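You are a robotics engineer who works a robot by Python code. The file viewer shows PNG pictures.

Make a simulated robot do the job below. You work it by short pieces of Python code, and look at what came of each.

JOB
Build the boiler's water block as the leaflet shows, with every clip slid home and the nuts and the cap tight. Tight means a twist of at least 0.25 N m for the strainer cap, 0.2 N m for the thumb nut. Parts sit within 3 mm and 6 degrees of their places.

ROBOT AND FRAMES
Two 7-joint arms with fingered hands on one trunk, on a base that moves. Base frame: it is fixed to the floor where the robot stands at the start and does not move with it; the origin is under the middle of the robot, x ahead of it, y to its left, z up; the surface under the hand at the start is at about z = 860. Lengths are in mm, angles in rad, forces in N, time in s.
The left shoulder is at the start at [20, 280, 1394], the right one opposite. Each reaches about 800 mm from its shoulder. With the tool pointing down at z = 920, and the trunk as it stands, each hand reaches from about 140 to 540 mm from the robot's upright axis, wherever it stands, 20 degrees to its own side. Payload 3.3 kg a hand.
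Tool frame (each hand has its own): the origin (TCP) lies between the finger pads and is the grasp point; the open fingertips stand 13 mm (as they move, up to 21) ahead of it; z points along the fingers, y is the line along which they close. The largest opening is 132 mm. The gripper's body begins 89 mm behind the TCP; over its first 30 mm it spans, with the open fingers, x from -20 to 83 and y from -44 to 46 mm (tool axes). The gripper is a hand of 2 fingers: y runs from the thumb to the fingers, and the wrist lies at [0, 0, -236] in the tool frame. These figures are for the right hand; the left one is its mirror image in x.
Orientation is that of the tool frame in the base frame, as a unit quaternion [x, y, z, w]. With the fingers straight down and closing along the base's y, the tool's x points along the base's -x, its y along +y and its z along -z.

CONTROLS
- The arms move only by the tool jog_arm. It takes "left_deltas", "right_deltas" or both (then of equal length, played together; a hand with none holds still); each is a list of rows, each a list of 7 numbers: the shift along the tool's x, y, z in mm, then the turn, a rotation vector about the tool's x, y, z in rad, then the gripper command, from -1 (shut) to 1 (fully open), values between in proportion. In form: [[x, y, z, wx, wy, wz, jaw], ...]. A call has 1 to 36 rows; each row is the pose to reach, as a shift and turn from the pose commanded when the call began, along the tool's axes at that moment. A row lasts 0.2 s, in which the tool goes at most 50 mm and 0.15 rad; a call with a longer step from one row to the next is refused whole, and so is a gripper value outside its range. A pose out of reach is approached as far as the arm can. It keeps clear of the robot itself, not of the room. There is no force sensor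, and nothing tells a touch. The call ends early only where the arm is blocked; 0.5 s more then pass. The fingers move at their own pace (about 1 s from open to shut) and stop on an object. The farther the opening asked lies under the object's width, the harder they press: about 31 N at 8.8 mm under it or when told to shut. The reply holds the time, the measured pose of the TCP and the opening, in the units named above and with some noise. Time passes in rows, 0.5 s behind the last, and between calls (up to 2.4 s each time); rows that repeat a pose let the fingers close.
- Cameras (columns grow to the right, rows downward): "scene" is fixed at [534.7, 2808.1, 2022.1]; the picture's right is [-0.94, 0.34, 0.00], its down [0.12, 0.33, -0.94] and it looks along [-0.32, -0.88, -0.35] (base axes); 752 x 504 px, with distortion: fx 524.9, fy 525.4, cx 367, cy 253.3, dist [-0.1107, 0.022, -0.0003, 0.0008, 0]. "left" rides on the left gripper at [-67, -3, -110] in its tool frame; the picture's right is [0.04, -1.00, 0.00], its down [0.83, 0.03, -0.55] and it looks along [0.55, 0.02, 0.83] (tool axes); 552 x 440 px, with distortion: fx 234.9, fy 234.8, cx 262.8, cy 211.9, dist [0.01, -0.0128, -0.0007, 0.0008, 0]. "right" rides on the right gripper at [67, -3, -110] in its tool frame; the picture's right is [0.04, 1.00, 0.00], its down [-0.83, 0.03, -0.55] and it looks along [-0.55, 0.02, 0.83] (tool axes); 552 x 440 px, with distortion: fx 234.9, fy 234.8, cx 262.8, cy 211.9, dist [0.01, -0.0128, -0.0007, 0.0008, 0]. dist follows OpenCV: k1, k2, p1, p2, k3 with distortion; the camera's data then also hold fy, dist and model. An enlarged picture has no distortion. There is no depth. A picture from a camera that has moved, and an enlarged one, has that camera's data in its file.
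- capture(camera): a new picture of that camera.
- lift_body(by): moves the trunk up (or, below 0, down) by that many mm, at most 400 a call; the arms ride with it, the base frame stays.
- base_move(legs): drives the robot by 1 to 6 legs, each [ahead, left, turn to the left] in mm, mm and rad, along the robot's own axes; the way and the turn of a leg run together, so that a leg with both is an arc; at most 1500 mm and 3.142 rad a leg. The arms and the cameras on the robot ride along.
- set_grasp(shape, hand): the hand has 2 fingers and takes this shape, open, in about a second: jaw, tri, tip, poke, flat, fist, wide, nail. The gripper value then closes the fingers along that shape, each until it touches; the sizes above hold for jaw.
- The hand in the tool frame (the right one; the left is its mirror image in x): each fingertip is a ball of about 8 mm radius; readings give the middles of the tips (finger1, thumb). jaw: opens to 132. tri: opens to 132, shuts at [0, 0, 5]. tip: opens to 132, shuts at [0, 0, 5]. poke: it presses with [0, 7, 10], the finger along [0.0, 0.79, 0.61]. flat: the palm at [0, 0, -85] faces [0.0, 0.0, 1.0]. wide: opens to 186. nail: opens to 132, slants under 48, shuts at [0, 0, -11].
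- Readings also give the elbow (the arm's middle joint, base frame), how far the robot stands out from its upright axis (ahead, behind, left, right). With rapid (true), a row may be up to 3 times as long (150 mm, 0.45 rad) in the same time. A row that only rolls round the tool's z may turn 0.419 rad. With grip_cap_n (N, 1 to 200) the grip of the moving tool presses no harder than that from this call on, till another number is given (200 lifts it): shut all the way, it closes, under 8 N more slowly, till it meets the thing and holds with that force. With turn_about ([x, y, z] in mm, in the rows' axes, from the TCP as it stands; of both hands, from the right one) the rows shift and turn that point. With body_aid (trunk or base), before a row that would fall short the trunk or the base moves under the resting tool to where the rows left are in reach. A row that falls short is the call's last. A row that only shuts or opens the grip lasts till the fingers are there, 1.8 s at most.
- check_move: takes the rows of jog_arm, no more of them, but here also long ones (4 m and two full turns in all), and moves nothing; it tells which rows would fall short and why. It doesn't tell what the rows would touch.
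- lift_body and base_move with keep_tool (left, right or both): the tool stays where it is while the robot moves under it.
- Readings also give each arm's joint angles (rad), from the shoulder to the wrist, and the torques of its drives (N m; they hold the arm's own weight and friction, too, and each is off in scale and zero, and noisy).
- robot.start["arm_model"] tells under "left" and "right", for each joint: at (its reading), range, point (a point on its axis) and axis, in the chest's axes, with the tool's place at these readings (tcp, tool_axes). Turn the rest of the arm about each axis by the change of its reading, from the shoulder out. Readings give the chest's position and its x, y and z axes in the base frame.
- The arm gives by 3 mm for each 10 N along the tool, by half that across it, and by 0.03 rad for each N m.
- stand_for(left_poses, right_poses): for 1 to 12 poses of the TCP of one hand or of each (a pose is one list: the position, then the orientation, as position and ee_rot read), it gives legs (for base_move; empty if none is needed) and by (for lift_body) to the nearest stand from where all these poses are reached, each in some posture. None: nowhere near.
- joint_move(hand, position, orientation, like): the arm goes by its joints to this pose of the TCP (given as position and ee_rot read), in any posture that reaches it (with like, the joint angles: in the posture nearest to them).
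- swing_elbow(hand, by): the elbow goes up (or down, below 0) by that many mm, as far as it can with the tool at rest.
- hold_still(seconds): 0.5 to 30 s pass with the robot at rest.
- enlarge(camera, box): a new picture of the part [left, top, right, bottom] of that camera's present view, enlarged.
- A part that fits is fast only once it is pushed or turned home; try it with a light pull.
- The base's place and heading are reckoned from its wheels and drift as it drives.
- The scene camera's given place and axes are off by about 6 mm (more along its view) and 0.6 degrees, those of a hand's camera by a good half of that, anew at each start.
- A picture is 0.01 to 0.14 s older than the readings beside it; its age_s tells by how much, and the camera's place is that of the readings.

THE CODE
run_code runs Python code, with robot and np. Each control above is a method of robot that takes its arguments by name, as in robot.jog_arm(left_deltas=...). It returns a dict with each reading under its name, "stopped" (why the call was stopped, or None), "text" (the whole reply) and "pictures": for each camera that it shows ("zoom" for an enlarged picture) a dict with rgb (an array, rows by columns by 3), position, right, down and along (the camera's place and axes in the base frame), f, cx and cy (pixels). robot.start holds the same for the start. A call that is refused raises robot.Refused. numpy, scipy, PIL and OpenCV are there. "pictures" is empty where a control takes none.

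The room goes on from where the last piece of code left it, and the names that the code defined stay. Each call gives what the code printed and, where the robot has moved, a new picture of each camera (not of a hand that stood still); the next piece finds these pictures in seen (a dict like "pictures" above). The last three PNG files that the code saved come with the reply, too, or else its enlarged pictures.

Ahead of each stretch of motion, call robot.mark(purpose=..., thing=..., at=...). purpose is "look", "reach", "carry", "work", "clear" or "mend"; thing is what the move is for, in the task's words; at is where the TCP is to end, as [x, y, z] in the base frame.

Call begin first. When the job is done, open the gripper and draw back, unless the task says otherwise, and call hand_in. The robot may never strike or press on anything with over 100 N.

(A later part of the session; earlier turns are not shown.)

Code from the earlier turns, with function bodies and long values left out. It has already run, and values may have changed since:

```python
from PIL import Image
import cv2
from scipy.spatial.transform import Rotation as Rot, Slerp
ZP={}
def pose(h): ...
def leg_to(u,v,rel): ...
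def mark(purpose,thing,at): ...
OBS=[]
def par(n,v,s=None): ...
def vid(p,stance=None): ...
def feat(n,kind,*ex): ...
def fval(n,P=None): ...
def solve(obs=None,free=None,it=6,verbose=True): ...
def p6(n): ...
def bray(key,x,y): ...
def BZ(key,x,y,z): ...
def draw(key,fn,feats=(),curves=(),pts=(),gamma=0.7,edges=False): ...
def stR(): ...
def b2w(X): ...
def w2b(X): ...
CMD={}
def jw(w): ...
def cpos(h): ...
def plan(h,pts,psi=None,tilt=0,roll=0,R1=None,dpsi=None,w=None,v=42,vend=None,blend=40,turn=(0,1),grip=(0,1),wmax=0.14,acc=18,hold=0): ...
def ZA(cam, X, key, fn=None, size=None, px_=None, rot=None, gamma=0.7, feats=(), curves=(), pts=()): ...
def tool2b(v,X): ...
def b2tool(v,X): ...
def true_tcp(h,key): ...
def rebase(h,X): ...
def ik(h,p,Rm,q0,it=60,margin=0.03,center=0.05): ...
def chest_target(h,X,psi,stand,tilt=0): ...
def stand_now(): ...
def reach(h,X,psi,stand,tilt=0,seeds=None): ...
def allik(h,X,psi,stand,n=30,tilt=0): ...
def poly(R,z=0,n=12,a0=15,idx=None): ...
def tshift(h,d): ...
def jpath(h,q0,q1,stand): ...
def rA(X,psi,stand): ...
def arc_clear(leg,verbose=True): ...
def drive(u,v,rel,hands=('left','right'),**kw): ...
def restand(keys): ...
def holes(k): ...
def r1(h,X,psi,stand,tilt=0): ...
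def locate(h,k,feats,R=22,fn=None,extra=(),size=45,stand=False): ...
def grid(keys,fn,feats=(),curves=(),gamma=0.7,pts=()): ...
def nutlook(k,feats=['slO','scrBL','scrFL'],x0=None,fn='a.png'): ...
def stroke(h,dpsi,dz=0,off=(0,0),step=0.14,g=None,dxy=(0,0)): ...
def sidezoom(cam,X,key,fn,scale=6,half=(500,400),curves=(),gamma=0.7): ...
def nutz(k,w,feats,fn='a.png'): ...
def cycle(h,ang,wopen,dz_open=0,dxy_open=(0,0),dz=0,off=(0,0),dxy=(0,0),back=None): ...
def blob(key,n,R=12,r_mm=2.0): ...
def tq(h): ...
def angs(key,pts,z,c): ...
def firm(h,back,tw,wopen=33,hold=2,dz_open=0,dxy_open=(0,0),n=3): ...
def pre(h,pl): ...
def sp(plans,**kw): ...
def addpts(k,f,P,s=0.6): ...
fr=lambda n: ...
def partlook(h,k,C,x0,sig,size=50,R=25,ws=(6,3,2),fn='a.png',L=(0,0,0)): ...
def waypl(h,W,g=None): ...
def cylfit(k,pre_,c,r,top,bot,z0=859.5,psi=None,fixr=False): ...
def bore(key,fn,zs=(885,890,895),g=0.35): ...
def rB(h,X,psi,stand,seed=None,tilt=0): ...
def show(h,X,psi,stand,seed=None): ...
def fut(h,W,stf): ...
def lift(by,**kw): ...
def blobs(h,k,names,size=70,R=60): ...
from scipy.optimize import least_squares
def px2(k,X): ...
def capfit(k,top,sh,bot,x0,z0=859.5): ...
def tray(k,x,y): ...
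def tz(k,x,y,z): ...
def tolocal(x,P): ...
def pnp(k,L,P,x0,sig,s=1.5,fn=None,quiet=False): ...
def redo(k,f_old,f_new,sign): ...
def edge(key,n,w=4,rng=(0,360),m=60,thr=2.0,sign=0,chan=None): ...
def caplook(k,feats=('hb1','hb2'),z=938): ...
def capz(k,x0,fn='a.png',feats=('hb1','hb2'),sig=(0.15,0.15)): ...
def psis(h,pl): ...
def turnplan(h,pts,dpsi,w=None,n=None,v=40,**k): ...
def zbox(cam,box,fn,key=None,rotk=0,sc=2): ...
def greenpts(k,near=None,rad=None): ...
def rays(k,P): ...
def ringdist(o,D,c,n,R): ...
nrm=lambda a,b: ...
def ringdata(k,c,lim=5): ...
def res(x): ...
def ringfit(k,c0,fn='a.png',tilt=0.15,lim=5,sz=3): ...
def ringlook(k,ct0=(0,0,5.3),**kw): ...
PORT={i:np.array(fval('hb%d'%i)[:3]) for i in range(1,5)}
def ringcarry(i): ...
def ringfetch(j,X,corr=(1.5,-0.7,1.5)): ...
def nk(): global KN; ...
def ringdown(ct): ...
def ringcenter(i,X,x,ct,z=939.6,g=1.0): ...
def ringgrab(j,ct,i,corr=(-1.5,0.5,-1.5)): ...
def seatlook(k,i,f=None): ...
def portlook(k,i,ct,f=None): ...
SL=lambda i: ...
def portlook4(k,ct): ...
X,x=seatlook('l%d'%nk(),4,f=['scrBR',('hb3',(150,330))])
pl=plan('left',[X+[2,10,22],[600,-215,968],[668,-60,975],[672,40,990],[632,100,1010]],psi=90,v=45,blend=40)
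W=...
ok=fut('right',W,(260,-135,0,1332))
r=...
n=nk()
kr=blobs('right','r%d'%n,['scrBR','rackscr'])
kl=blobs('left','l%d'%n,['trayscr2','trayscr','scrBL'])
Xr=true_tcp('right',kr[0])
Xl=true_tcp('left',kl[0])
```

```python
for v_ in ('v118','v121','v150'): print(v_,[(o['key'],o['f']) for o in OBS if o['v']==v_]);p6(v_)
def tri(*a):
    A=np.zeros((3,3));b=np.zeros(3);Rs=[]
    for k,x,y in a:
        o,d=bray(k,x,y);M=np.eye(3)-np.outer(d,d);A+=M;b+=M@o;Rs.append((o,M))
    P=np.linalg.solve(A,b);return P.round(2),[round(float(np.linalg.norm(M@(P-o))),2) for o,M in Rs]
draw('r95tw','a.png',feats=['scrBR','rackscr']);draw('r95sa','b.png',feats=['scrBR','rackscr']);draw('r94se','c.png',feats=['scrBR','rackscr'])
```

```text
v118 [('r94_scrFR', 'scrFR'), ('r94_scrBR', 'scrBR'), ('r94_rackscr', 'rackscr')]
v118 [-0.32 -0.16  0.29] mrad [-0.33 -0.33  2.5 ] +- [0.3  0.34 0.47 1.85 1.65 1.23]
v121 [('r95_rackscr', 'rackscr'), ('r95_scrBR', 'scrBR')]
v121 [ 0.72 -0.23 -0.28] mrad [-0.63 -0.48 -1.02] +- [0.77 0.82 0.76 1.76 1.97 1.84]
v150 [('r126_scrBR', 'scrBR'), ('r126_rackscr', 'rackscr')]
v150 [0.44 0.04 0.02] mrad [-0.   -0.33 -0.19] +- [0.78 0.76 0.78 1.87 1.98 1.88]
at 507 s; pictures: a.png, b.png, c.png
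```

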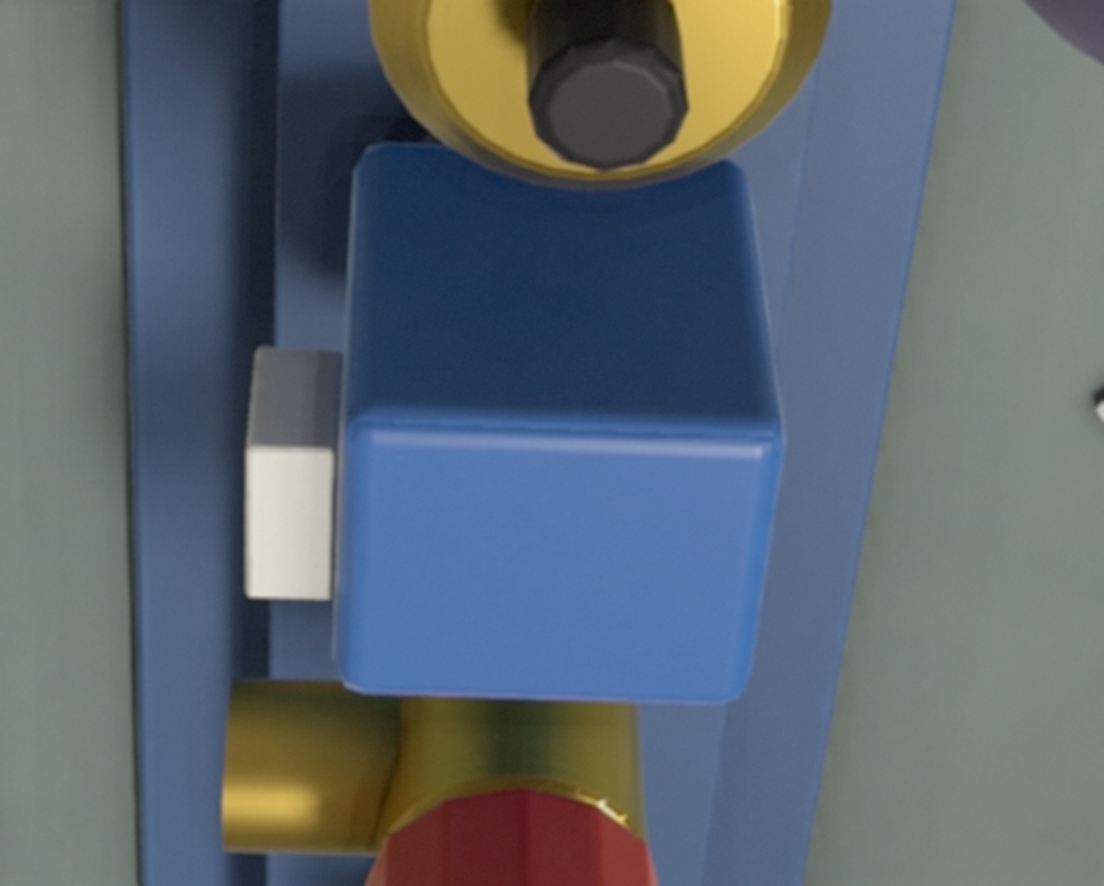

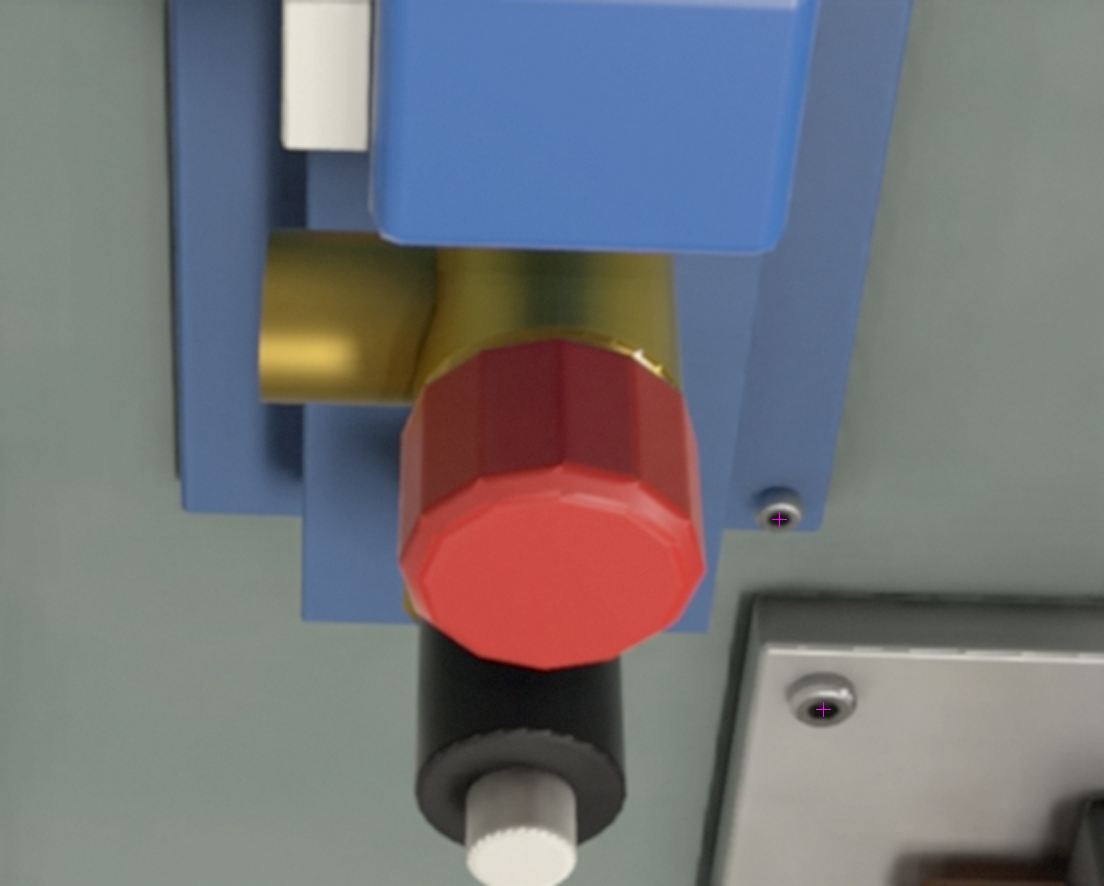

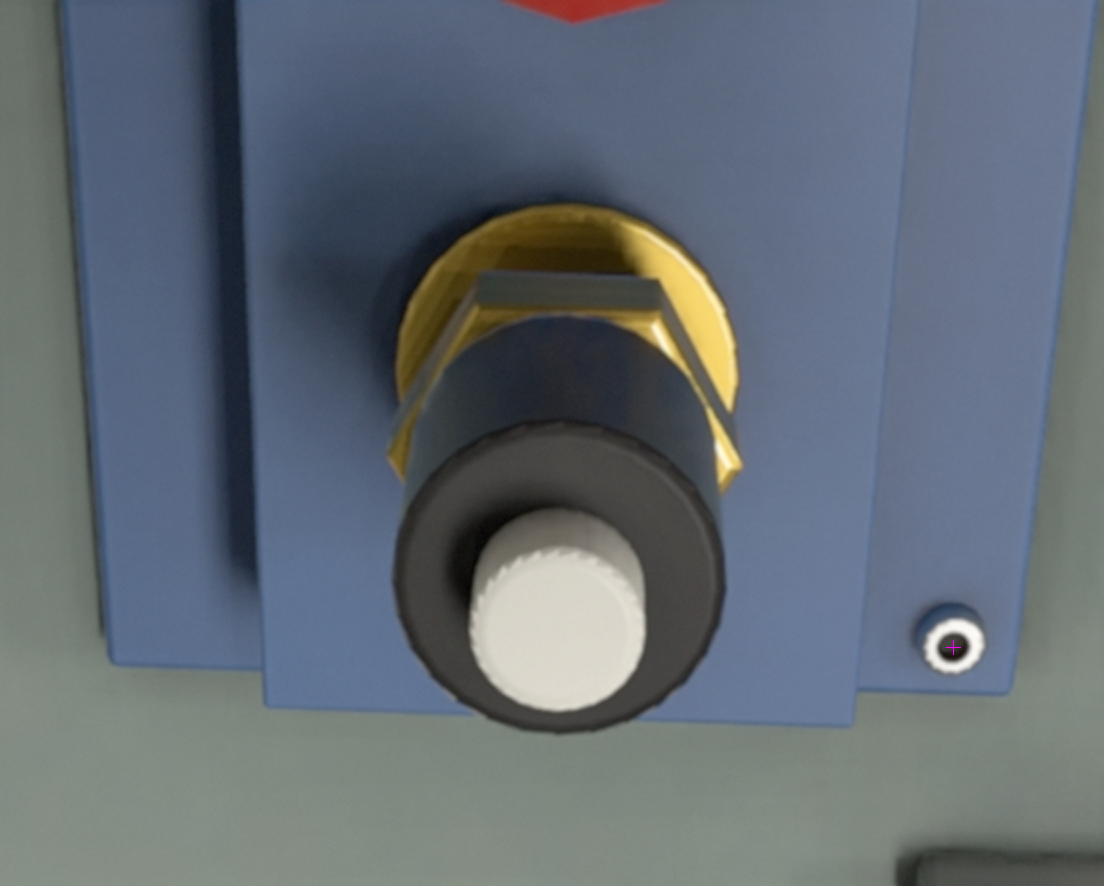

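```python
G=lambda x,y,c=0,r=0:((x-690*c)*1.6,(y-554*r)*1.6)
print('conn near top back',tri(('r126tw',140,349),('r95tw',246,447)))
print('conn far top back',tri(('r126tw',148,626),('r95tw',246,597)))
print('conn near bottom back',tri(('r126tw',165,297),('r95tw',255,347)))
print('box near bottom (rounded) +u',tri(('r126tw',335,129),('r95tw',372,144)))
print('box top near -u inner',tri(('r126tw',840,305),('r95tw',757,455)))
print('box top far -u',tri(('r126tw',795,760),('r95tw',722,692)))
print('rack block far -u',tri(('r94se',852,726),('r95sa',707,633),('r126se',*G(499,890,0,1))))
print('rack block far +u',tri(('r94se',264,707),('r95sa',303,621),('r126se',*G(185,879,0,1))))
print('rack plate far -u',tri(('r94se',1011,694),('r95sa',821,530),('r126se',*G(585,843,0,1))))
print('cap near vertex top',tri(('r95sa',562,463),('r126sa',*G(1061,246,1,0)),('r94sa',*G(1049,133,1,0))))
print('cap near vertex bottom',tri(('r95sa',559,339),('r126sa',*G(1062,189,1,0))))
print('cap -u vertex',tri(('r95sa',705,568),('r126sa',*G(1186,367,1,0)),('r94sa',*G(1206,325,1,0))))
print('cap +u vertex',tri(('r95sa',399,559),('r126sa',*G(926,358,1,0)),('r94sa',*G(884,315,1,0))))
print('knob top',tri(('r94se',558,630),('r126se',*G(346,952,0,1)),('r95sa',521,860)))
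print('nipple top',tri(('r95tw',607,113),('r126ve',*G(358,264,0,0))))
print('hex near -u top',tri(('r94se',660,310),('r126se',*G(394,749,0,1))))
print('hex near +u top',tri(('r94se',475,305),('r126se',*G(303,746,0,1))))
print('hex -u vertex',tri(('r94se',744,467),('r126se',*G(441,814,0,1))))
print('hex +u vertex',tri(('r94se',388,458),('r126se',*G(257,809,0,1))))
```

```text
conn near top back (array([ 710.43, -525.15,  935.03]), [0.02, 0.02])
conn far top back (array([ 710.37, -507.85,  935.72]), [0.03, 0.03])
conn near bottom back (array([ 710.34, -525.67,  922.17]), [0.12, 0.12])
box near bottom (rounded) +u (array([ 700.44, -533.19,  900.58]), [0.3, 0.3])
box top near -u inner (array([ 667.13, -530.85,  940.14]), [0.03, 0.03])
box top far -u (array([ 667.12, -502.22,  939.96]), [0.11, 0.11])
rack block far -u (array([ 657.06, -372.16,  886.04]), [0.06, 0.05, 0.1])
rack block far +u (array([ 710.54, -372.13,  885.93]), [0.14, 0.07, 0.13])
rack plate far -u (array([ 639.12, -365.33,  863.63]), [0.04, 0.08, 0.11])
cap near vertex top (array([ 683.65, -475.56,  943.36]), [0.27, 0.23, 0.29])
cap near vertex bottom (array([ 683.48, -475.55,  928.33]), [0.03, 0.03])
cap -u vertex (array([ 668.69, -460.83,  943.53]), [0.15, 0.21, 0.29])
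cap +u vertex (array([ 698.53, -460.52,  943.28]), [0.14, 0.16, 0.17])
knob top (array([ 683.76, -404.82,  939.54]), [0.19, 0.35, 0.21])
nipple top (array([ 683.38, -572.53,  950.41]), [0.02, 0.02])
hex near -u top (array([ 677.26, -417.1 ,  908.67]), [0.34, 0.34])
hex near +u top (array([ 690.85, -416.96,  908.58]), [0.04, 0.04])
hex -u vertex (array([ 669.8 , -404.5 ,  907.36]), [0.05, 0.05])
hex +u vertex (array([ 697.54, -404.26,  907.42]), [0.11, 0.11])
at 507 s; pictures: none, as the robot has not moved
```

```python
RACK={'se':np.array([683.7,-404.6,886.]),'sa':np.array([683.6,-460.6,886.]),'tw':np.array([683.6,-516.6,886.]),'ve':np.array([683.5,-572.6,886.])}
T=RACK['tw']+[4.4,0,48.5];mark('reach','3-way valve',T)
pl=plan('right',[T+[0,2,40],T],psi=270.4,w=59,v=30,blend=25,turn=(0,0.5),grip=(0,0.4))
r=sp({'right':pl},grip_cap_n=20);print(r['stopped'])
n=nk();X=locate('right','r%d'%n,['rackscr','scrBR'],fn='b.png')
ZA('right',RACK['tw']+[3,0,35],'r%dp'%n,'a.png',size=85,rot=False,pts=[[710.4,-525.2,935.2],[710.4,-507.9,935.5],[710.3,-525.6,922.2]])
```

```text
right uvz [ 685.56 -515.43  935.59] psi 270.28 lean(mrad) [-2.8 -0.4] w 58.3 tips [[0.7, 36.1, 5.4], [0.6, -38.0, 5.3]]
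   q [1.67, 0.705, -2.176, 1.395, -1.045, 0.164, -0.86] tau [13.71, 0.25, 3.37, -0.8, -0.21, -0.05, 0.01] elbow [ 517. -587. 1339.] chest z 1330.7 t 508.8
   meas-cmd [-2.44  1.17  1.09] rot mrad [-0.4   2.8  -2.01] rows 5
None
obs 2 median rms 0.13 worst [('r127_rackscr', 'rackscr', 0.2), ('r127_scrBR', 'scrBR', 0.1)]
v152 [ 1.4  -0.8  -0.83] mrad [-0.88 -0.48 -1.1 ] +- [0.33 0.68 0.59 1.81 1.98 1.79]
right true tcp [ 686.33 -514.19  935.48]  -cmd [-1.67  2.41  0.98]  reading-true [-0.77 -1.24  0.11] rot-cmd mrad [-0.58  2.31 -5.75]
at 509 s; pictures: scene, right, b.png, a.png
```

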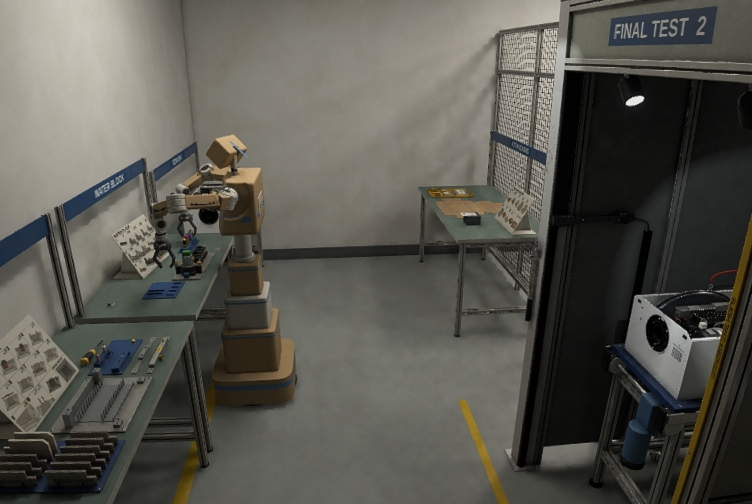

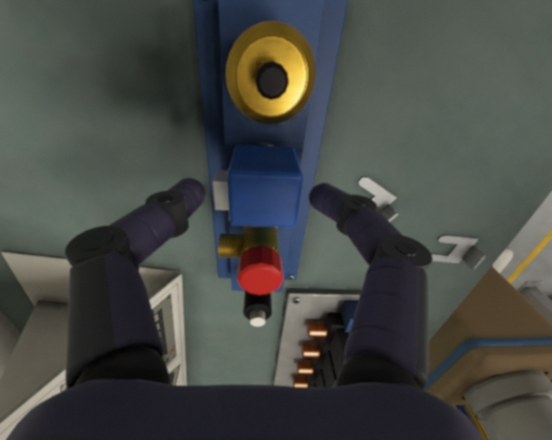

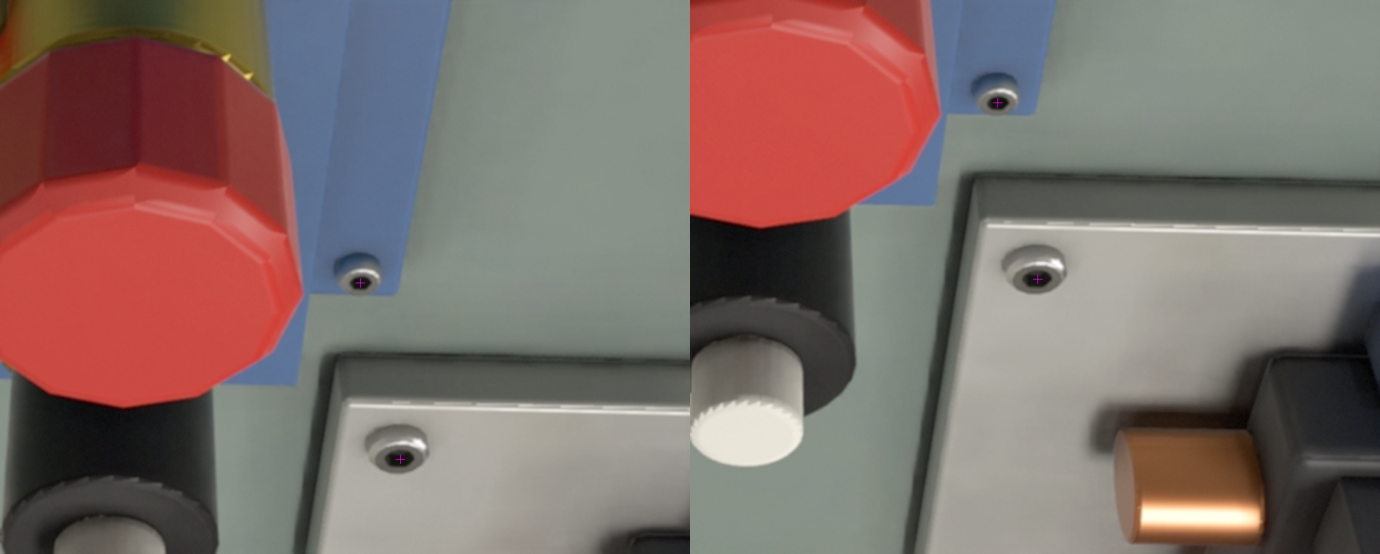

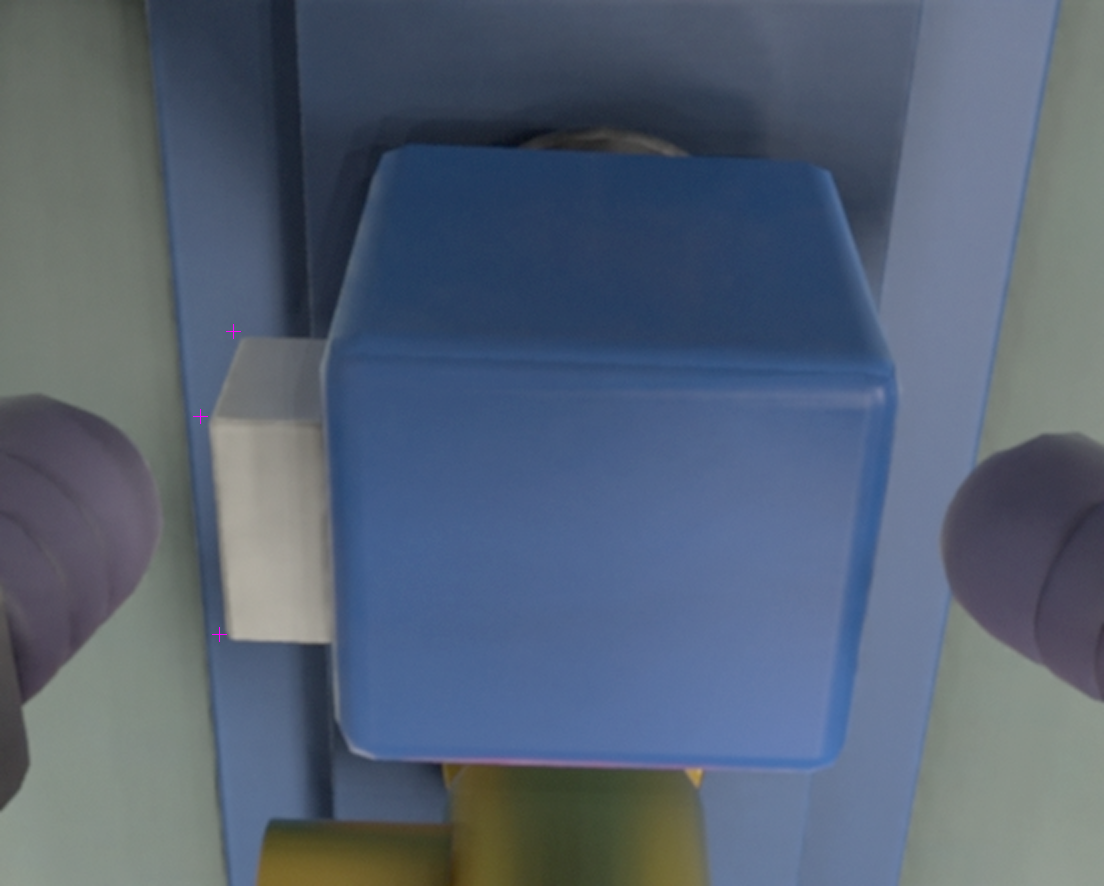

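```python
print('sensor flange',[BZ('r94se',x,y,887.5).round(2) for x,y in((396,365),(738,368))],BZ('r94se',568,203,886.3))
print('safety flange',[BZ('r126sa',*G(x,y,1,0),887.5).round(2) for x,y in((955,152),(1157,156))],BZ('r126sa',*G(1056,65,1,0),886.3))
PT={'cnT':([710.4,-525.2,935.2],[('r126tw',140,349),('r95tw',246,447),('r127p',212,418)]),
'cfT':([710.4,-507.9,935.5],[('r126tw',148,626),('r95tw',246,597),('r127p',228,638)]),
'cnB':([710.3,-525.6,922.2],[('r126tw',165,297),('r95tw',255,347),('r127p',240,338)]),
'rkA':([657.06,-372.16,886.04],[('r94se',852,726),('r95sa',707,633),('r126se',*G(499,890,0,1)),('r127_rackscr',*G(297,386))]),
'rkB':([710.54,-372.13,885.93],[('r94se',264,707),('r95sa',303,621),('r126se',*G(185,879,0,1))]),
'cvN':([683.65,-475.56,943.36],[('r95sa',562,463),('r126sa',*G(1061,246,1,0)),('r94sa',*G(1049,133,1,0)),('r127_rackscr',*G(137,166))]),
'cvF':([668.69,-460.83,943.53],[('r95sa',705,568),('r126sa',*G(1186,367,1,0)),('r94sa',*G(1206,325,1,0)),('r127_rackscr',*G(303,295))]),
'cvB':([683.48,-475.55,928.33],[('r95sa',559,339),('r126sa',*G(1062,189,1,0)),('r127_rackscr',*G(135,39))])}
for n_,(P,ob) in PT.items():
    for a,val in zip('UVZ',P): par(n_+a,val,3)
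    feat(n_,'pt',n_+'U',n_+'V',n_+'Z')
    for k,x_,y_ in ob: addpts(k,n_,[(x_,y_)],s=0.7)
VS=('v118','v121','v150','v152')
solve([o for o in OBS if o['v'] in VS],lambda n:n.split('_')[0] in VS or n[:-1] in PT)
for n_ in PT: print(n_,fval(n_).round(2))
for v_ in VS: p6(v_)
X=true_tcp('right','r127p')
print('3way flange',BZ('r127p',605,127,886.3),BZ('r127p',520,147,886.3),BZ('r127p',690,154,886.3))
```

```text
sensor flange [array([ 698.29, -404.8 ,  887.5 ]), array([ 669.56, -405.59,  887.5 ])] [ 684.21 -418.43  886.3 ]
safety flange [array([ 697.89, -461.12,  887.5 ]), array([ 669.36, -461.82,  887.5 ])] [ 684.2  -474.17  886.3 ]
obs 36 median rms 0.44 worst [('r127p', 'cnT', 1.2), ('r126sa', 'cvN', 0.9), ('r127p', 'cnB', 0.8), ('r94_rackscr', 'rackscr', 0.8), ('r126tw', 'cnB', 0.8)]
cnT [ 710.47 -524.72  934.29]
cfT [ 710.45 -507.37  935.07]
cnB [ 710.4  -525.24  921.71]
rkA [ 657.01 -372.18  886.03]
rkB [ 710.51 -372.19  885.96]
cvN [ 683.53 -475.62  943.58]
cvF [ 668.68 -460.96  943.91]
cvB [ 683.57 -475.14  928.02]
v118 [-0.71 -0.29  0.38] mrad [-0.13 -1.68  1.08] +- [0.19 0.29 0.37 1.74 1.32 0.92]
v121 [ 0.77 -0.33 -0.17] mrad [-0.53  0.96 -1.59] +- [0.31 0.6  0.53 1.28 1.65 1.17]
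v150 [ 0.52  0.41 -0.05] mrad [-1.   -0.53  0.13] +- [0.22 0.32 0.47 1.25 1.56 1.14]
v152 [ 1.77 -1.32 -0.62] mrad [-0.16 -0.31  1.23] +- [0.17 0.32 0.33 1.23 1.61 1.12]
right true tcp [ 686.84 -514.58  935.69]  -cmd [-1.16  2.02  1.19]  reading-true [-1.28 -0.85 -0.1 ] rot-cmd mrad [ 0.06  2.66 -3.42]
3way flange [ 683.46 -530.53  886.3 ] [ 690.95 -528.43  886.3 ] [ 675.75 -528.41  886.3 ]
at 509 s; pictures: none, as the robot has not moved
```

```python
from scipy.ndimage import map_coordinates,gaussian_filter
RACK={'se':np.array([683.8,-404.5,886.]),'sa':np.array([683.6,-460.5,886.]),'tw':np.array([683.5,-516.3,886.]),'ve':np.array([683.4,-572.4,886.])}
M0={'right':np.array([[0,-1,0],[-1,0,0],[0,0,-1.]]),'left':np.array([[0,1,0],[1,0,0],[0,0,-1.]])}  # part(u,v,z)->tool at psi 270 / 90
_IM={}
def zimg(k):
    if k not in _IM or _IM[k][0] is not ZP[k]:
        a=(ZP[k]['rgb']/255.)**0.7*255;_IM[k]=(ZP[k],gaussian_filter(a,(0.8,0.8,0)))
    return _IM[k][1]
def scan(k,p,nrm,w,thr=1.0):
    "p,nrm in 2x px; strongest colour edge within +-w; returns offset, strength"
    im=zimg(k);s=np.arange(-w-2,w+2.01,0.5);t=np.c_[-nrm[:,1],nrm[:,0]];prof=0
    for a in(-3,0,3):
        q=(p[:,None]+s[None,:,None]*nrm[:,None]+a*t[:,None]+0.5)/2-0.5
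        prof=prof+np.stack([map_coordinates(im[...,c],[q[...,1],q[...,0]],order=1,mode='nearest') for c in range(3)],-1)/3
    g=np.linalg.norm(prof[:,4:]-prof[:,:-4],axis=-1)/2;s=s[2:-2];g=g[:,2:-2];s=s[2:-2];i=g.argmax(1);ok=(i>0)&(i<len(s)-1);i=np.clip(i,1,len(s)-2);r=np.arange(len(p))
    a,b,c=g[r,i-1],g[r,i],g[r,i+1];d=s[i]+0.25*(a-c)/np.where(abs(a-2*b+c)>1e-9,a-2*b+c,-1e-9)
    H,W=im.shape[:2];ok&=(b>thr)&(p[:,0]>6)&(p[:,1]>6)&(p[:,0]<2*W-6)&(p[:,1]<2*H-6)
    return d,b,ok
def samp(C,step=1.0):
    P=[];T=[];I=[]
    for j,c in enumerate(C):
        if c[0]=='l':
            a,b=np.array(c[1],float),np.array(c[2],float);n=max(3,int(np.linalg.norm(b-a)/step));P+=list(np.linspace(a,b,n));T+=[(b-a)/np.linalg.norm(b-a)]*n
        else:
            z,r,(a0,a1)=c[1:4];n=max(3,int(np.radians(a1-a0)*r/step));an=np.radians(np.linspace(a0,a1,n));P+=list(np.c_[r*np.cos(an),r*np.sin(an),z+0*an]);T+=list(np.c_[-np.sin(an),np.cos(an),0*an])
        I+=[j]*n
    return dict(P=np.array(P),T=np.array(T),I=np.array(I))
def p2t(h,x,L): return x[:3]+Rot.from_rotvec(x[3:]).apply(np.atleast_2d(L)@M0[h].T)
def pproj(h,k,x,L): return px2(k,tool2b(vid(ZP[k]),p2t(h,x,L)))
def pbench(h,k,x):
    Q=tool2b(vid(ZP[k]),p2t(h,x,np.r_[np.zeros((1,3)),np.eye(3)]));return Q[0],Rot.from_matrix((Q[1:]-Q[0]).T).as_rotvec()
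def xfrom(h,k,O,rv=(0,0,0)):
    v=vid(ZP[k]);Q=np.array([np.ravel(b2tool(v,np.array(O,float)+Rot.from_rotvec(rv).apply(e))) for e in np.r_[np.zeros((1,3)),np.eye(3)]])
    return np.r_[Q[0],Rot.from_matrix((Q[1:]-Q[0]).T@M0[h].T).as_rotvec()]
def pnorm(h,k,x,m):
    p=pproj(h,k,x,m['P']);t=pproj(h,k,x,m['P']+0.2*m['T'])-p;t/=np.linalg.norm(t,axis=1)[:,None];return p,np.c_[-t[:,1],t[:,0]]
def pdraw(k,fn,sets,gamma=0.7):
    a=cv2.resize(((ZP[k]['rgb']/255.)**gamma*255).astype(np.uint8),None,fx=2,fy=2,interpolation=cv2.INTER_CUBIC)
    for P,col in sets:
        for q in P:
            if np.all(abs(q)<5000): cv2.circle(a,(int(q[0]*16),int(q[1]*16)),22,col,-1,cv2.LINE_AA,4)
    Image.fromarray(a).save(fn);return a
def calib(h,k,x,C,w=12,fn='a.png'):
    m=samp(C);p,nr=pnorm(h,k,x,m);d,b,ok=scan(k,p,nr,w);keep=np.zeros(len(p),bool);dd=np.zeros(len(p))
    for j in range(len(C)):
        i=np.where(m['I']==j)[0];s=np.linspace(-1,1,len(i));A=np.vander(s,2 if C[j][0]=='l' else 3);g=ok[i]
        if g.sum()<3: continue
        c=least_squares(lambda c:A[g]@c-d[i][g],np.r_[np.zeros(A.shape[1]-1),np.median(d[i][g])],loss='cauchy',f_scale=0.7).x;dd[i]=A@c;keep[i]=True
        print(j,C[j][0],'shift px',round(float(c[-1]),1),'inl',round(float((abs(A@c-d[i])<1.5).mean()),2),'str',round(float(np.median(b[i])),1),end=' | ')
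    P=m['P'].copy()
    for i in range(len(P)):
        J=np.array([(pproj(h,k,x,P[i]+0.1*e)[0]-p[i])/0.1 for e in np.eye(3)]).T;P[i]+=np.linalg.pinv(J)@(nr[i]*dd[i])
    m=dict(P=P[keep],T=m['T'][keep],I=m['I'][keep]);pdraw(k,fn,[(p,(255,0,255)),(pproj(h,k,x,m['P']),(255,255,0))]);print();return m
def track(h,k,m,x0,sig=(2,2,2,.05,.05,.05),ws=(14,7,4,3),fn='a.png',search=0,quiet=False):
    x=np.array(x0,float);x0=x.copy();sig=np.array(sig,float)
    if search:
        p,nr=pnorm(h,k,x,m);im=zimg(k);gx,gy=np.gradient(im,axis=1),np.gradient(im,axis=0);best=(-1,0,0)
        for dx in range(-search,search+1,2):
            for dy in range(-search,search+1,2):
                q=np.clip(np.round((p+[dx,dy]+0.5)/2-0.5).astype(int),0,[im.shape[1]-1,im.shape[0]-1])
                sc=np.sqrt(np.linalg.norm(gx[q[:,1],q[:,0]]*nr[:,:1]+gy[q[:,1],q[:,0]]*nr[:,1:],axis=1)).mean()
                if sc>best[0]: best=(sc,dx,dy)
        x=least_squares(lambda y:np.r_[(pproj(h,k,y,m['P'][::5])-p[::5]-best[1:]).ravel()/8,(y-x0)/sig],x).x
    for w in ws:
        p,nr=pnorm(h,k,x,m);d,b,ok=scan(k,p,nr,w);q=p+d[:,None]*nr
        def f(y):
            r=((pproj(h,k,y,m['P'][ok])-q[ok])*nr[ok]).sum(1);c=max(1.0,w/4);r=np.sign(r)*c*np.sqrt(np.log1p((r/c)**2));return np.r_[r/2.0,(y-x0)/sig]
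        R_=least_squares(f,x);x=R_.x
    res=((pproj(h,k,x,m['P'])-q)*nr).sum(1);sd=np.sqrt(np.diag(np.linalg.inv(R_.jac.T@R_.jac)));O,rv=pbench(h,k,x)
    if not quiet: print('tool',x[:3].round(2),np.degrees(x[3:]).round(2),'sd',sd[:3].round(2),np.degrees(sd[3:]).round(2),'med',np.median(abs(res[ok])).round(2),'inl',(ok&(abs(res)<1.5)).mean().round(2),'| bench',O.round(2),np.degrees(rv).round(2))
    if fn: pdraw(k,fn,[(pproj(h,k,x,m['P']),(255,255,0))])
    return x
xr=xfrom('right','r127p',RACK['tw']);print(xr)
Ctw=[('l',(-13,-16.6,14.7),(13,-16.6,14.7)),('l',(-13,16.4,53.4),(13,16.4,53.4)),('l',(-18,-13,52),(-18,13,52)),('l',(18,10,52),(18,14,52)),
 ('l',(-17.8,-15.5,19),(-17.8,-15.5,48)),('l',(17.8,-15.5,19),(17.8,-15.5,44)),('l',(26.2,-8.9,35.8),(20,-8.9,35.8)),('l',(26.2,8.9,49),(19.5,8.9,49)),('l',(26.2,-8.4,48.5),(19.5,-8.4,48.5)),('l',(27,-8.7,37),(27,-8.7,47)),('c',0.3,14.2,(245,295))]
FM={};FM['tw']=calib('right','r127p',xr,Ctw,w=12)
x=track('right','r127p',FM['tw'],xr+[0.5,-0.4,0.5,0.01,0,0],fn=None)
```

```text
[ 1.77  3.24 49.69  0.    0.    0.  ]
0 l shift px 2.2 inl 0.92 str 6.7 | 1 l shift px 1.1 inl 0.77 str 18.7 | 2 l shift px -9.8 inl 0.92 str 7.8 | 3 l shift px 9.9 inl 0.5 str 8.5 | 4 l shift px -6.8 inl 0.66 str 8.9 | 5 l shift px 11.4 inl 1.0 str 14.9 | 6 l shift px -1.8 inl 1.0 str 6.8 | 7 l shift px 1.4 inl 1.0 str 24.0 | 8 l shift px -3.8 inl 0.67 str 5.7 | 9 l shift px -0.3 inl 1.0 str 7.0 | 10 c shift px -1.8 inl 0.5 str 5.9 | 
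tool [ 1.78  3.24 49.66] [0.13 0.05 0.23] sd [0.06 0.09 0.08] [0.13 0.11 0.12] med 0.32 inl 0.86 | bench [ 683.5  -516.31  886.03] [ 0.01 -0.01 -0.03]
at 509 s; pictures: a.png
```

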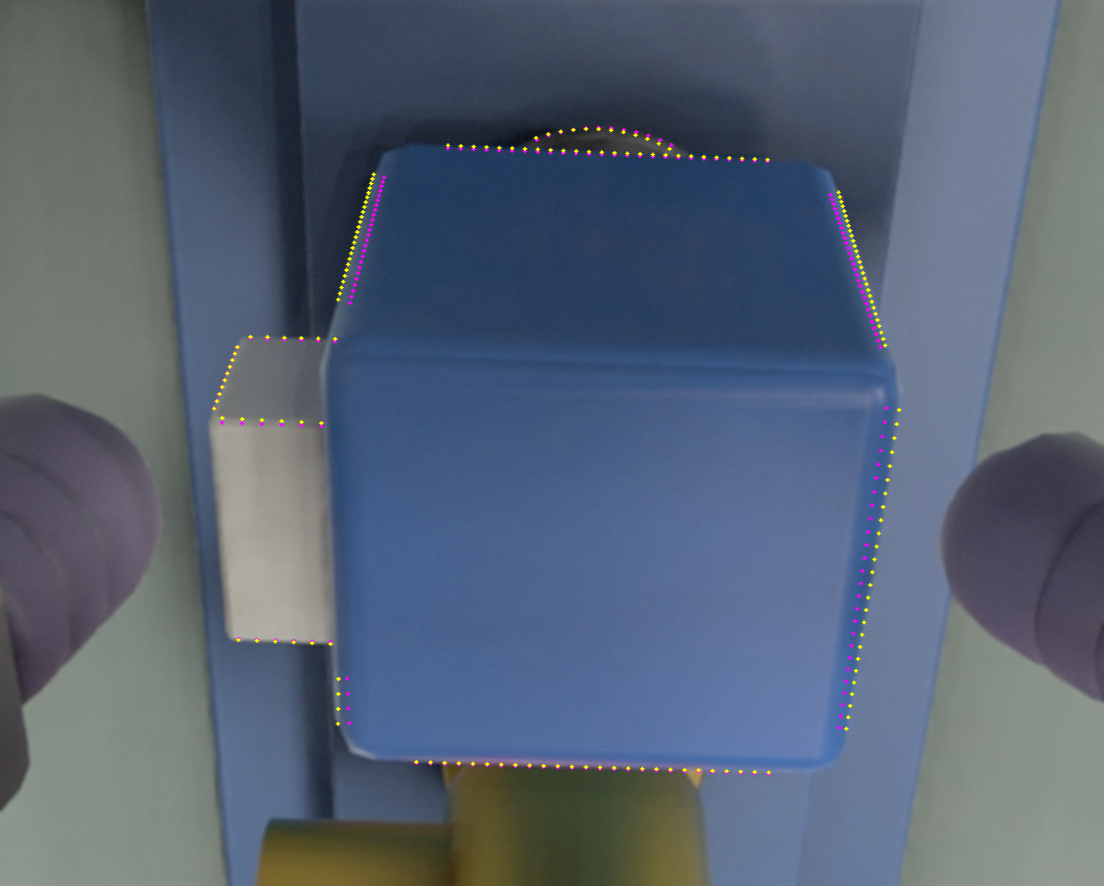

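```python
rebase('right',X);T=tshift('right',[1.8,-0.9,0.9]);R0=CMD['right'][1]
r=sp({'right':[(b2w(T),R0,jw(54)),(b2w(T),R0,-1),(b2w(T),R0,-1)]},grip_cap_n=20)
def plook(h,name,x,cen,size=85,k=None,**kw):
    k=k or '%s%dp'%(h[0],nk());p,Rm=pose(h);ZA(h,w2b(p+Rm.apply(p2t(h,np.array(x,float),cen)[0])),k,size=size,rot=False);return k,track(h,k,FM[name],x,**kw)
k,x=plook('right','tw',[0,4.15,48.8,0,0,0],(3,0,35),search=16)
```

```text
right uvz [ 687.67 -518.05  934.19] psi 270.28 lean(mrad) [-5.6 -0.8] w 41.3 tips [[-0.6, 28.2, 5.0], [0.1, -27.5, 4.0]]
   q [1.669, 0.705, -2.178, 1.384, -1.044, 0.168, -0.869] tau [13.9, -0.26, 3.5, -0.79, -0.09, 0.07, -0.03] elbow [ 517. -587. 1339.] chest z 1330.7 t 510.2
   meas-cmd [-0.09 -1.68 -0.6 ] rot mrad [-0.8   5.6  -2.01] rows 3
tool [-0.4   3.89 48.51] [ 0.15 -0.37  0.24] sd [0.07 0.09 0.09] [0.13 0.13 0.13] med 0.39 inl 0.86 | bench [ 682.33 -515.84  887.26] [ 0.48  0.09 -0.14]
at 510 s; pictures: scene, right, a.png
```

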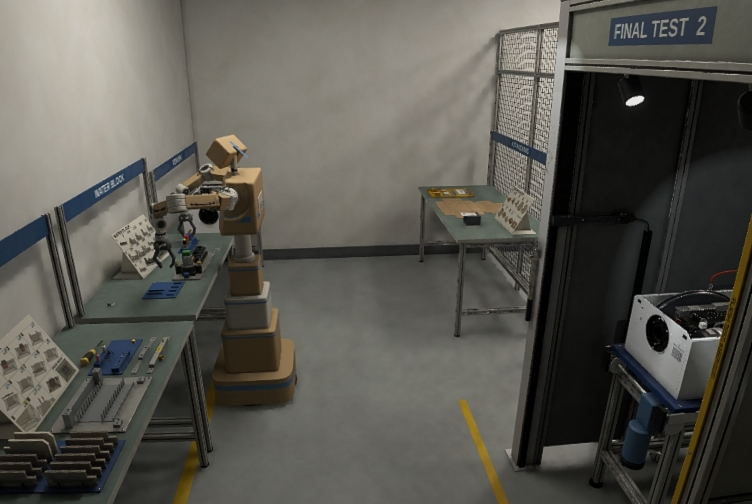

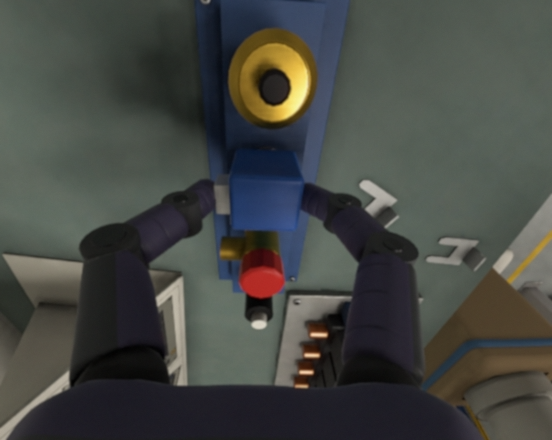

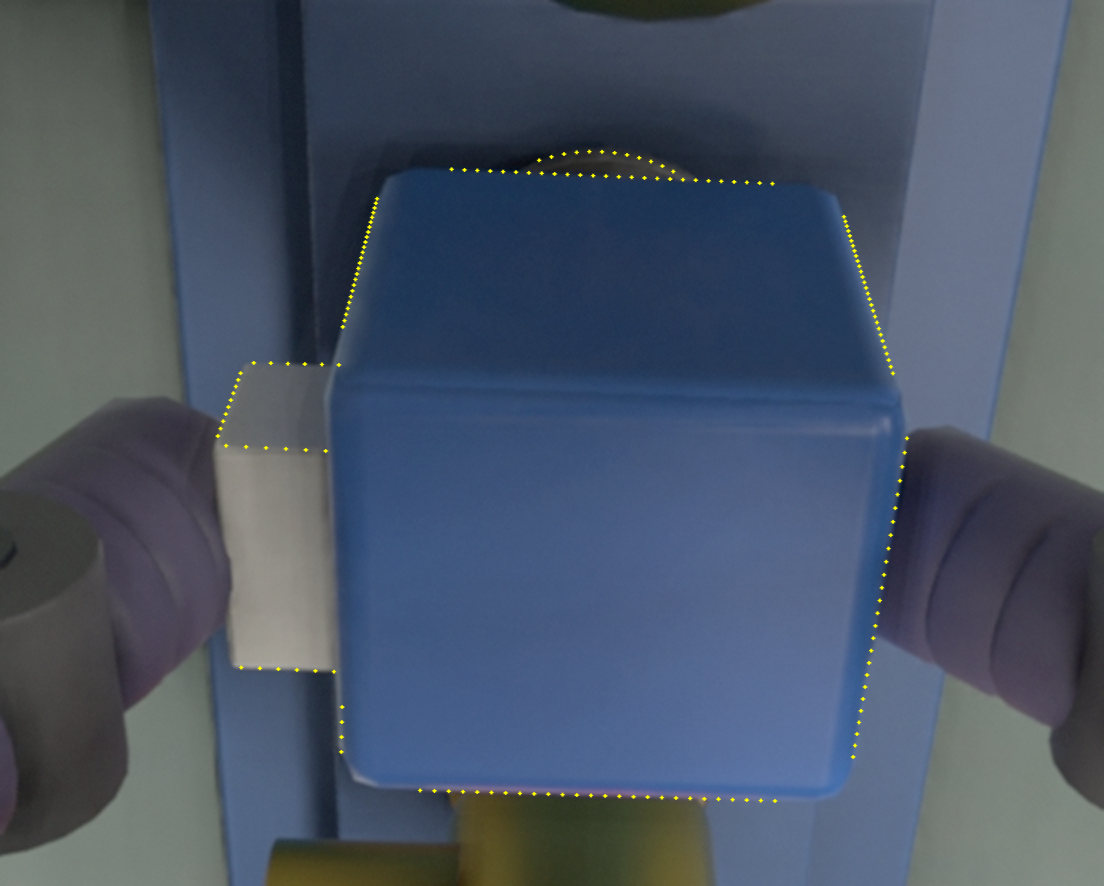

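```python
Xt=RACK['tw']-stR()[0]@CMD['right'][1].apply(x[:3]);rebase('right',Xt);c0=cpos('right');print(c0)
P=np.r_[PORT[1][:2],946]+(c0-RACK['tw']);mark('carry','3-way valve into port 1',P-[0,0,32])
pl=plan('right',[c0+[0,0,42],[660,-490,1015],[590,-330,1022],P+[0,-25,16],P],v=38,blend=22)
print(np.round([w2b(p[0]) for p in pl[:6]],1))
r=sp({'right':pl},grip_cap_n=20);print(r['stopped'])
n=nk();k,x=plook('right','tw',x,(3,0,25),size=95,k='r%dp'%n,search=16)
zbox('scene',[160,215,220,275],'b.png',key='s%d'%n)
```

```text
[ 687.38 -516.73  934.51]
[[ 687.4 -516.7  943.1]
 [ 686.1 -515.5  968.6]
 [ 671.6 -501.4  998.6]
 [ 653.5 -475.  1015.4]
 [ 638.6 -441.2 1017.1]
 [ 623.8 -407.3 1018.6]]
right uvz [ 572.09 -124.93  993.76] psi 270.29 lean(mrad) [-6.8 -2.4] w 40.4 tips [[-0.6, 28.2, 5.0], [0.1, -27.5, 4.0]]
   q [1.728, -0.243, -1.908, 1.51, -1.206, 0.173, 0.187] tau [12.12, 1.9, 4.32, -0.99, -0.03, -0.01, -0.01] elbow [ 551. -319. 1364.] chest z 1334.6 t 513.7
   meas-cmd [ 4.27  1.62 -0.75] rot mrad [-2.41  6.8  -2.01] rows 15
None
tool [-0.58  3.97 48.93] [ 0.81 -0.32  0.51] sd [0.08 0.11 0.11] [0.15 0.14 0.17] med 0.58 inl 0.7 | bench [ 567.53 -123.99  945.07] [ 0.21 -0.52 -0.34]
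at 514 s; pictures: scene, right, a.png, b.png
```

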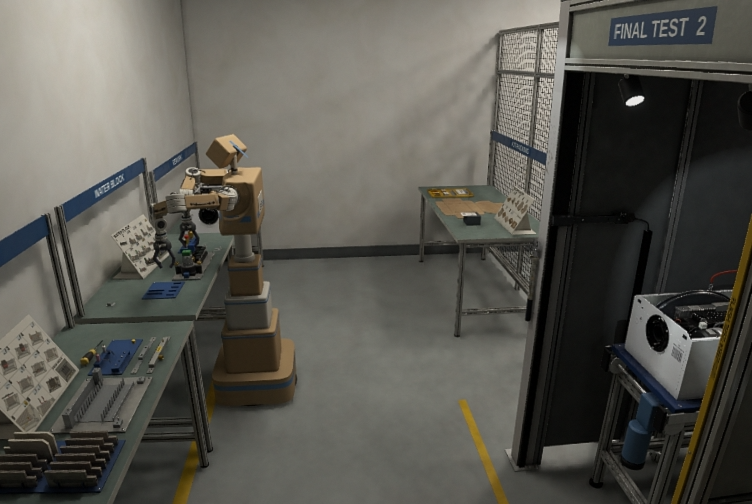

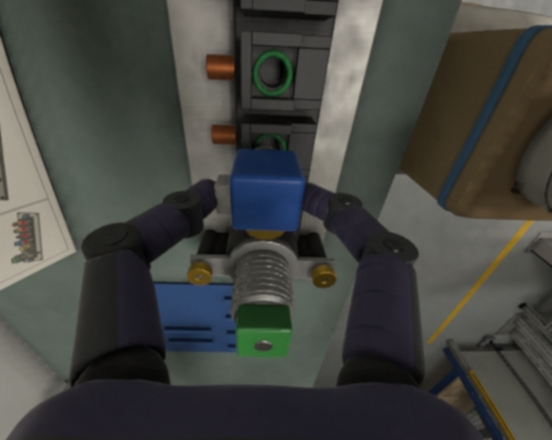

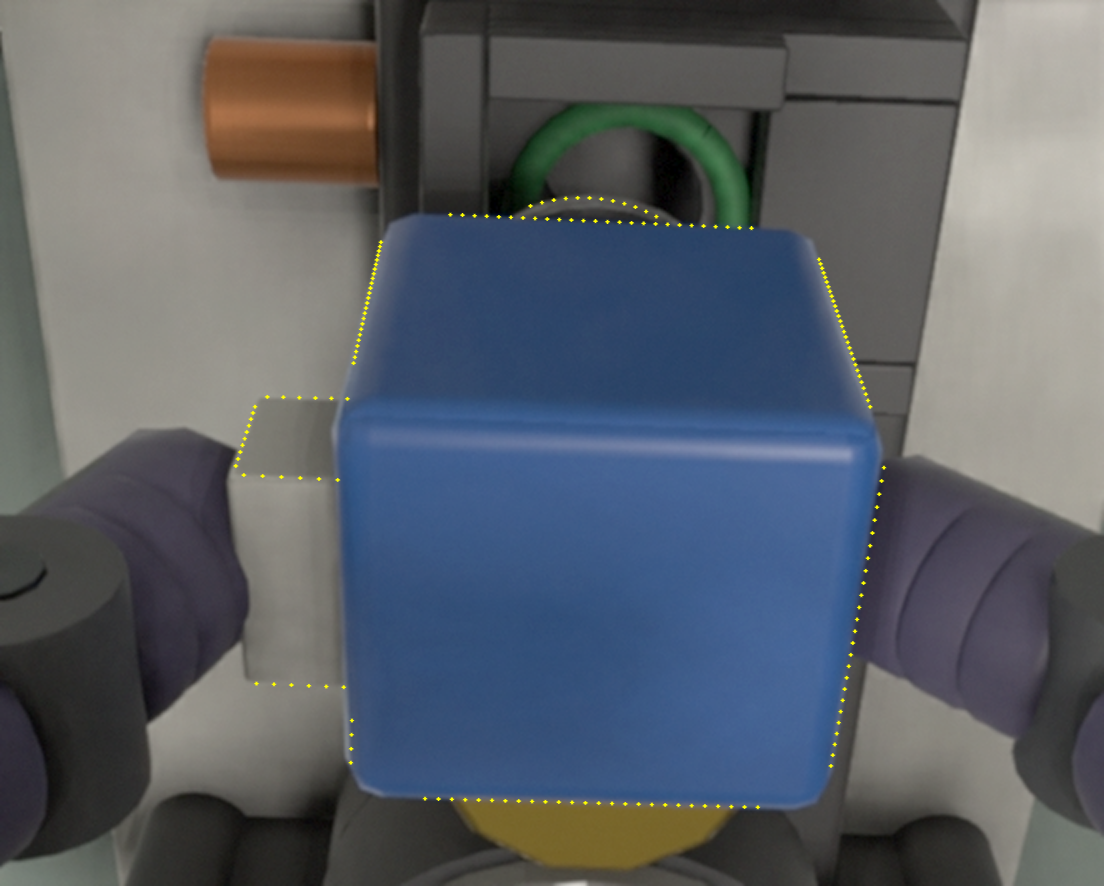

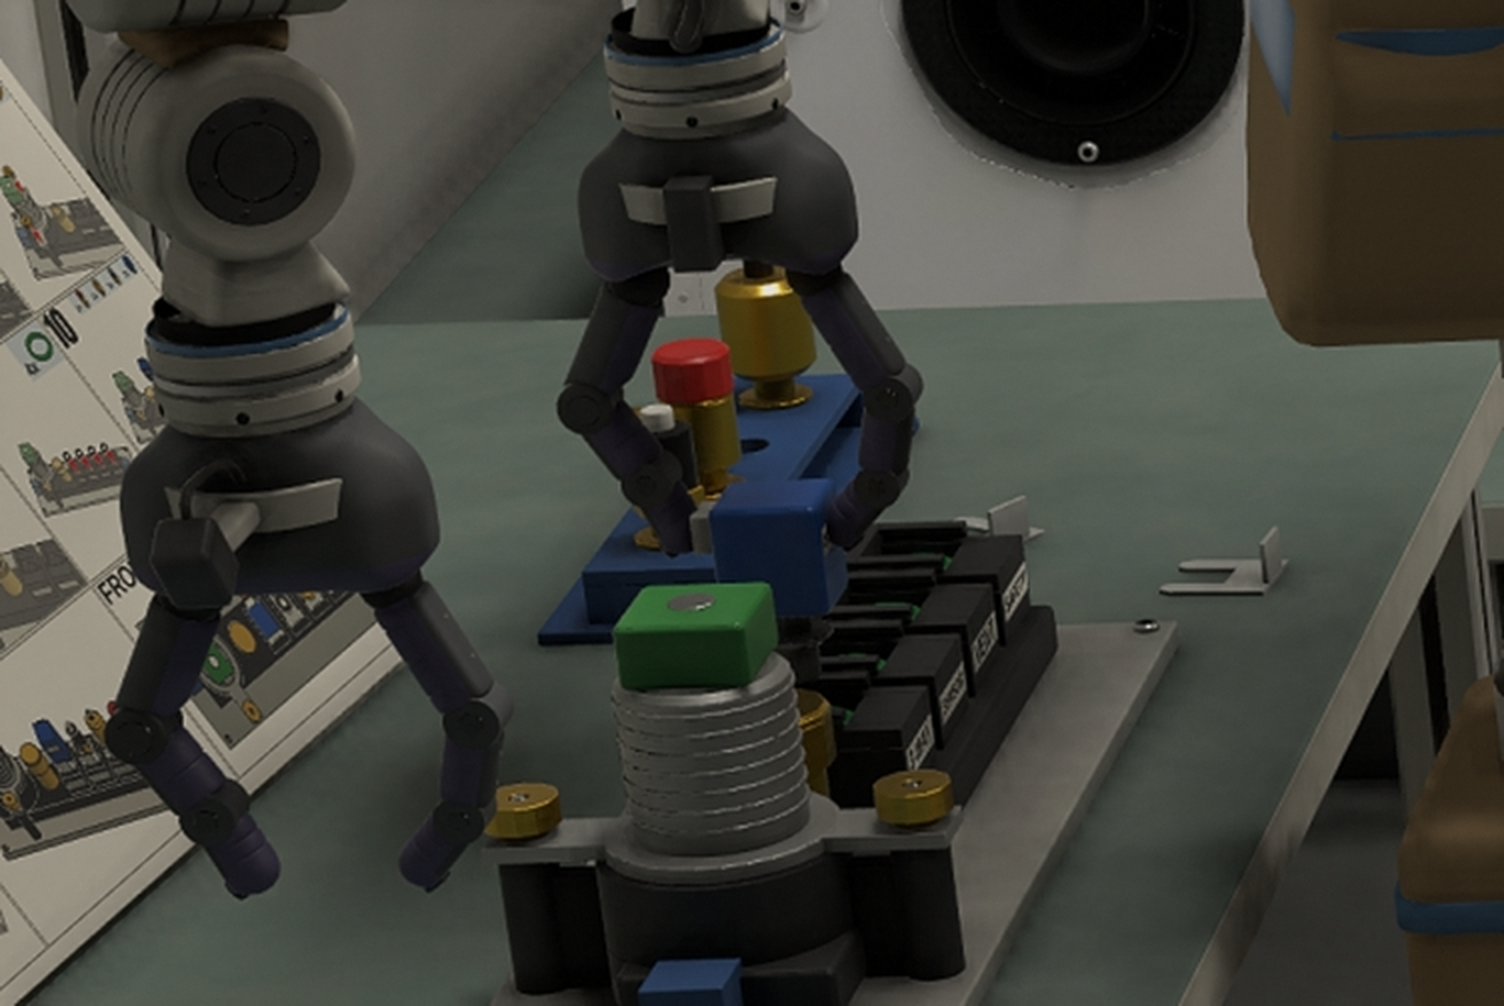

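```python
kk='r%d'%n
ZA('right',PORT[2]+[0,0,8],kk+'p2',size=62,rot=False);ZA('right',PORT[1]+[0,-12,8],kk+'p1',size=62,rot=False)
ZA('right',[630,5,937.5],kk+'sB',size=45,rot=False);ZA('right',[498,5,937.5],kk+'sF',size=45,rot=False)
grid([kk+'p2',kk+'p1',kk+'sB',kk+'sF'],'a.png',feats=SL(1)+SL(2)+['hb1','hb2','stB','stF'])
```

```text
at 514 s; pictures: a.png
```

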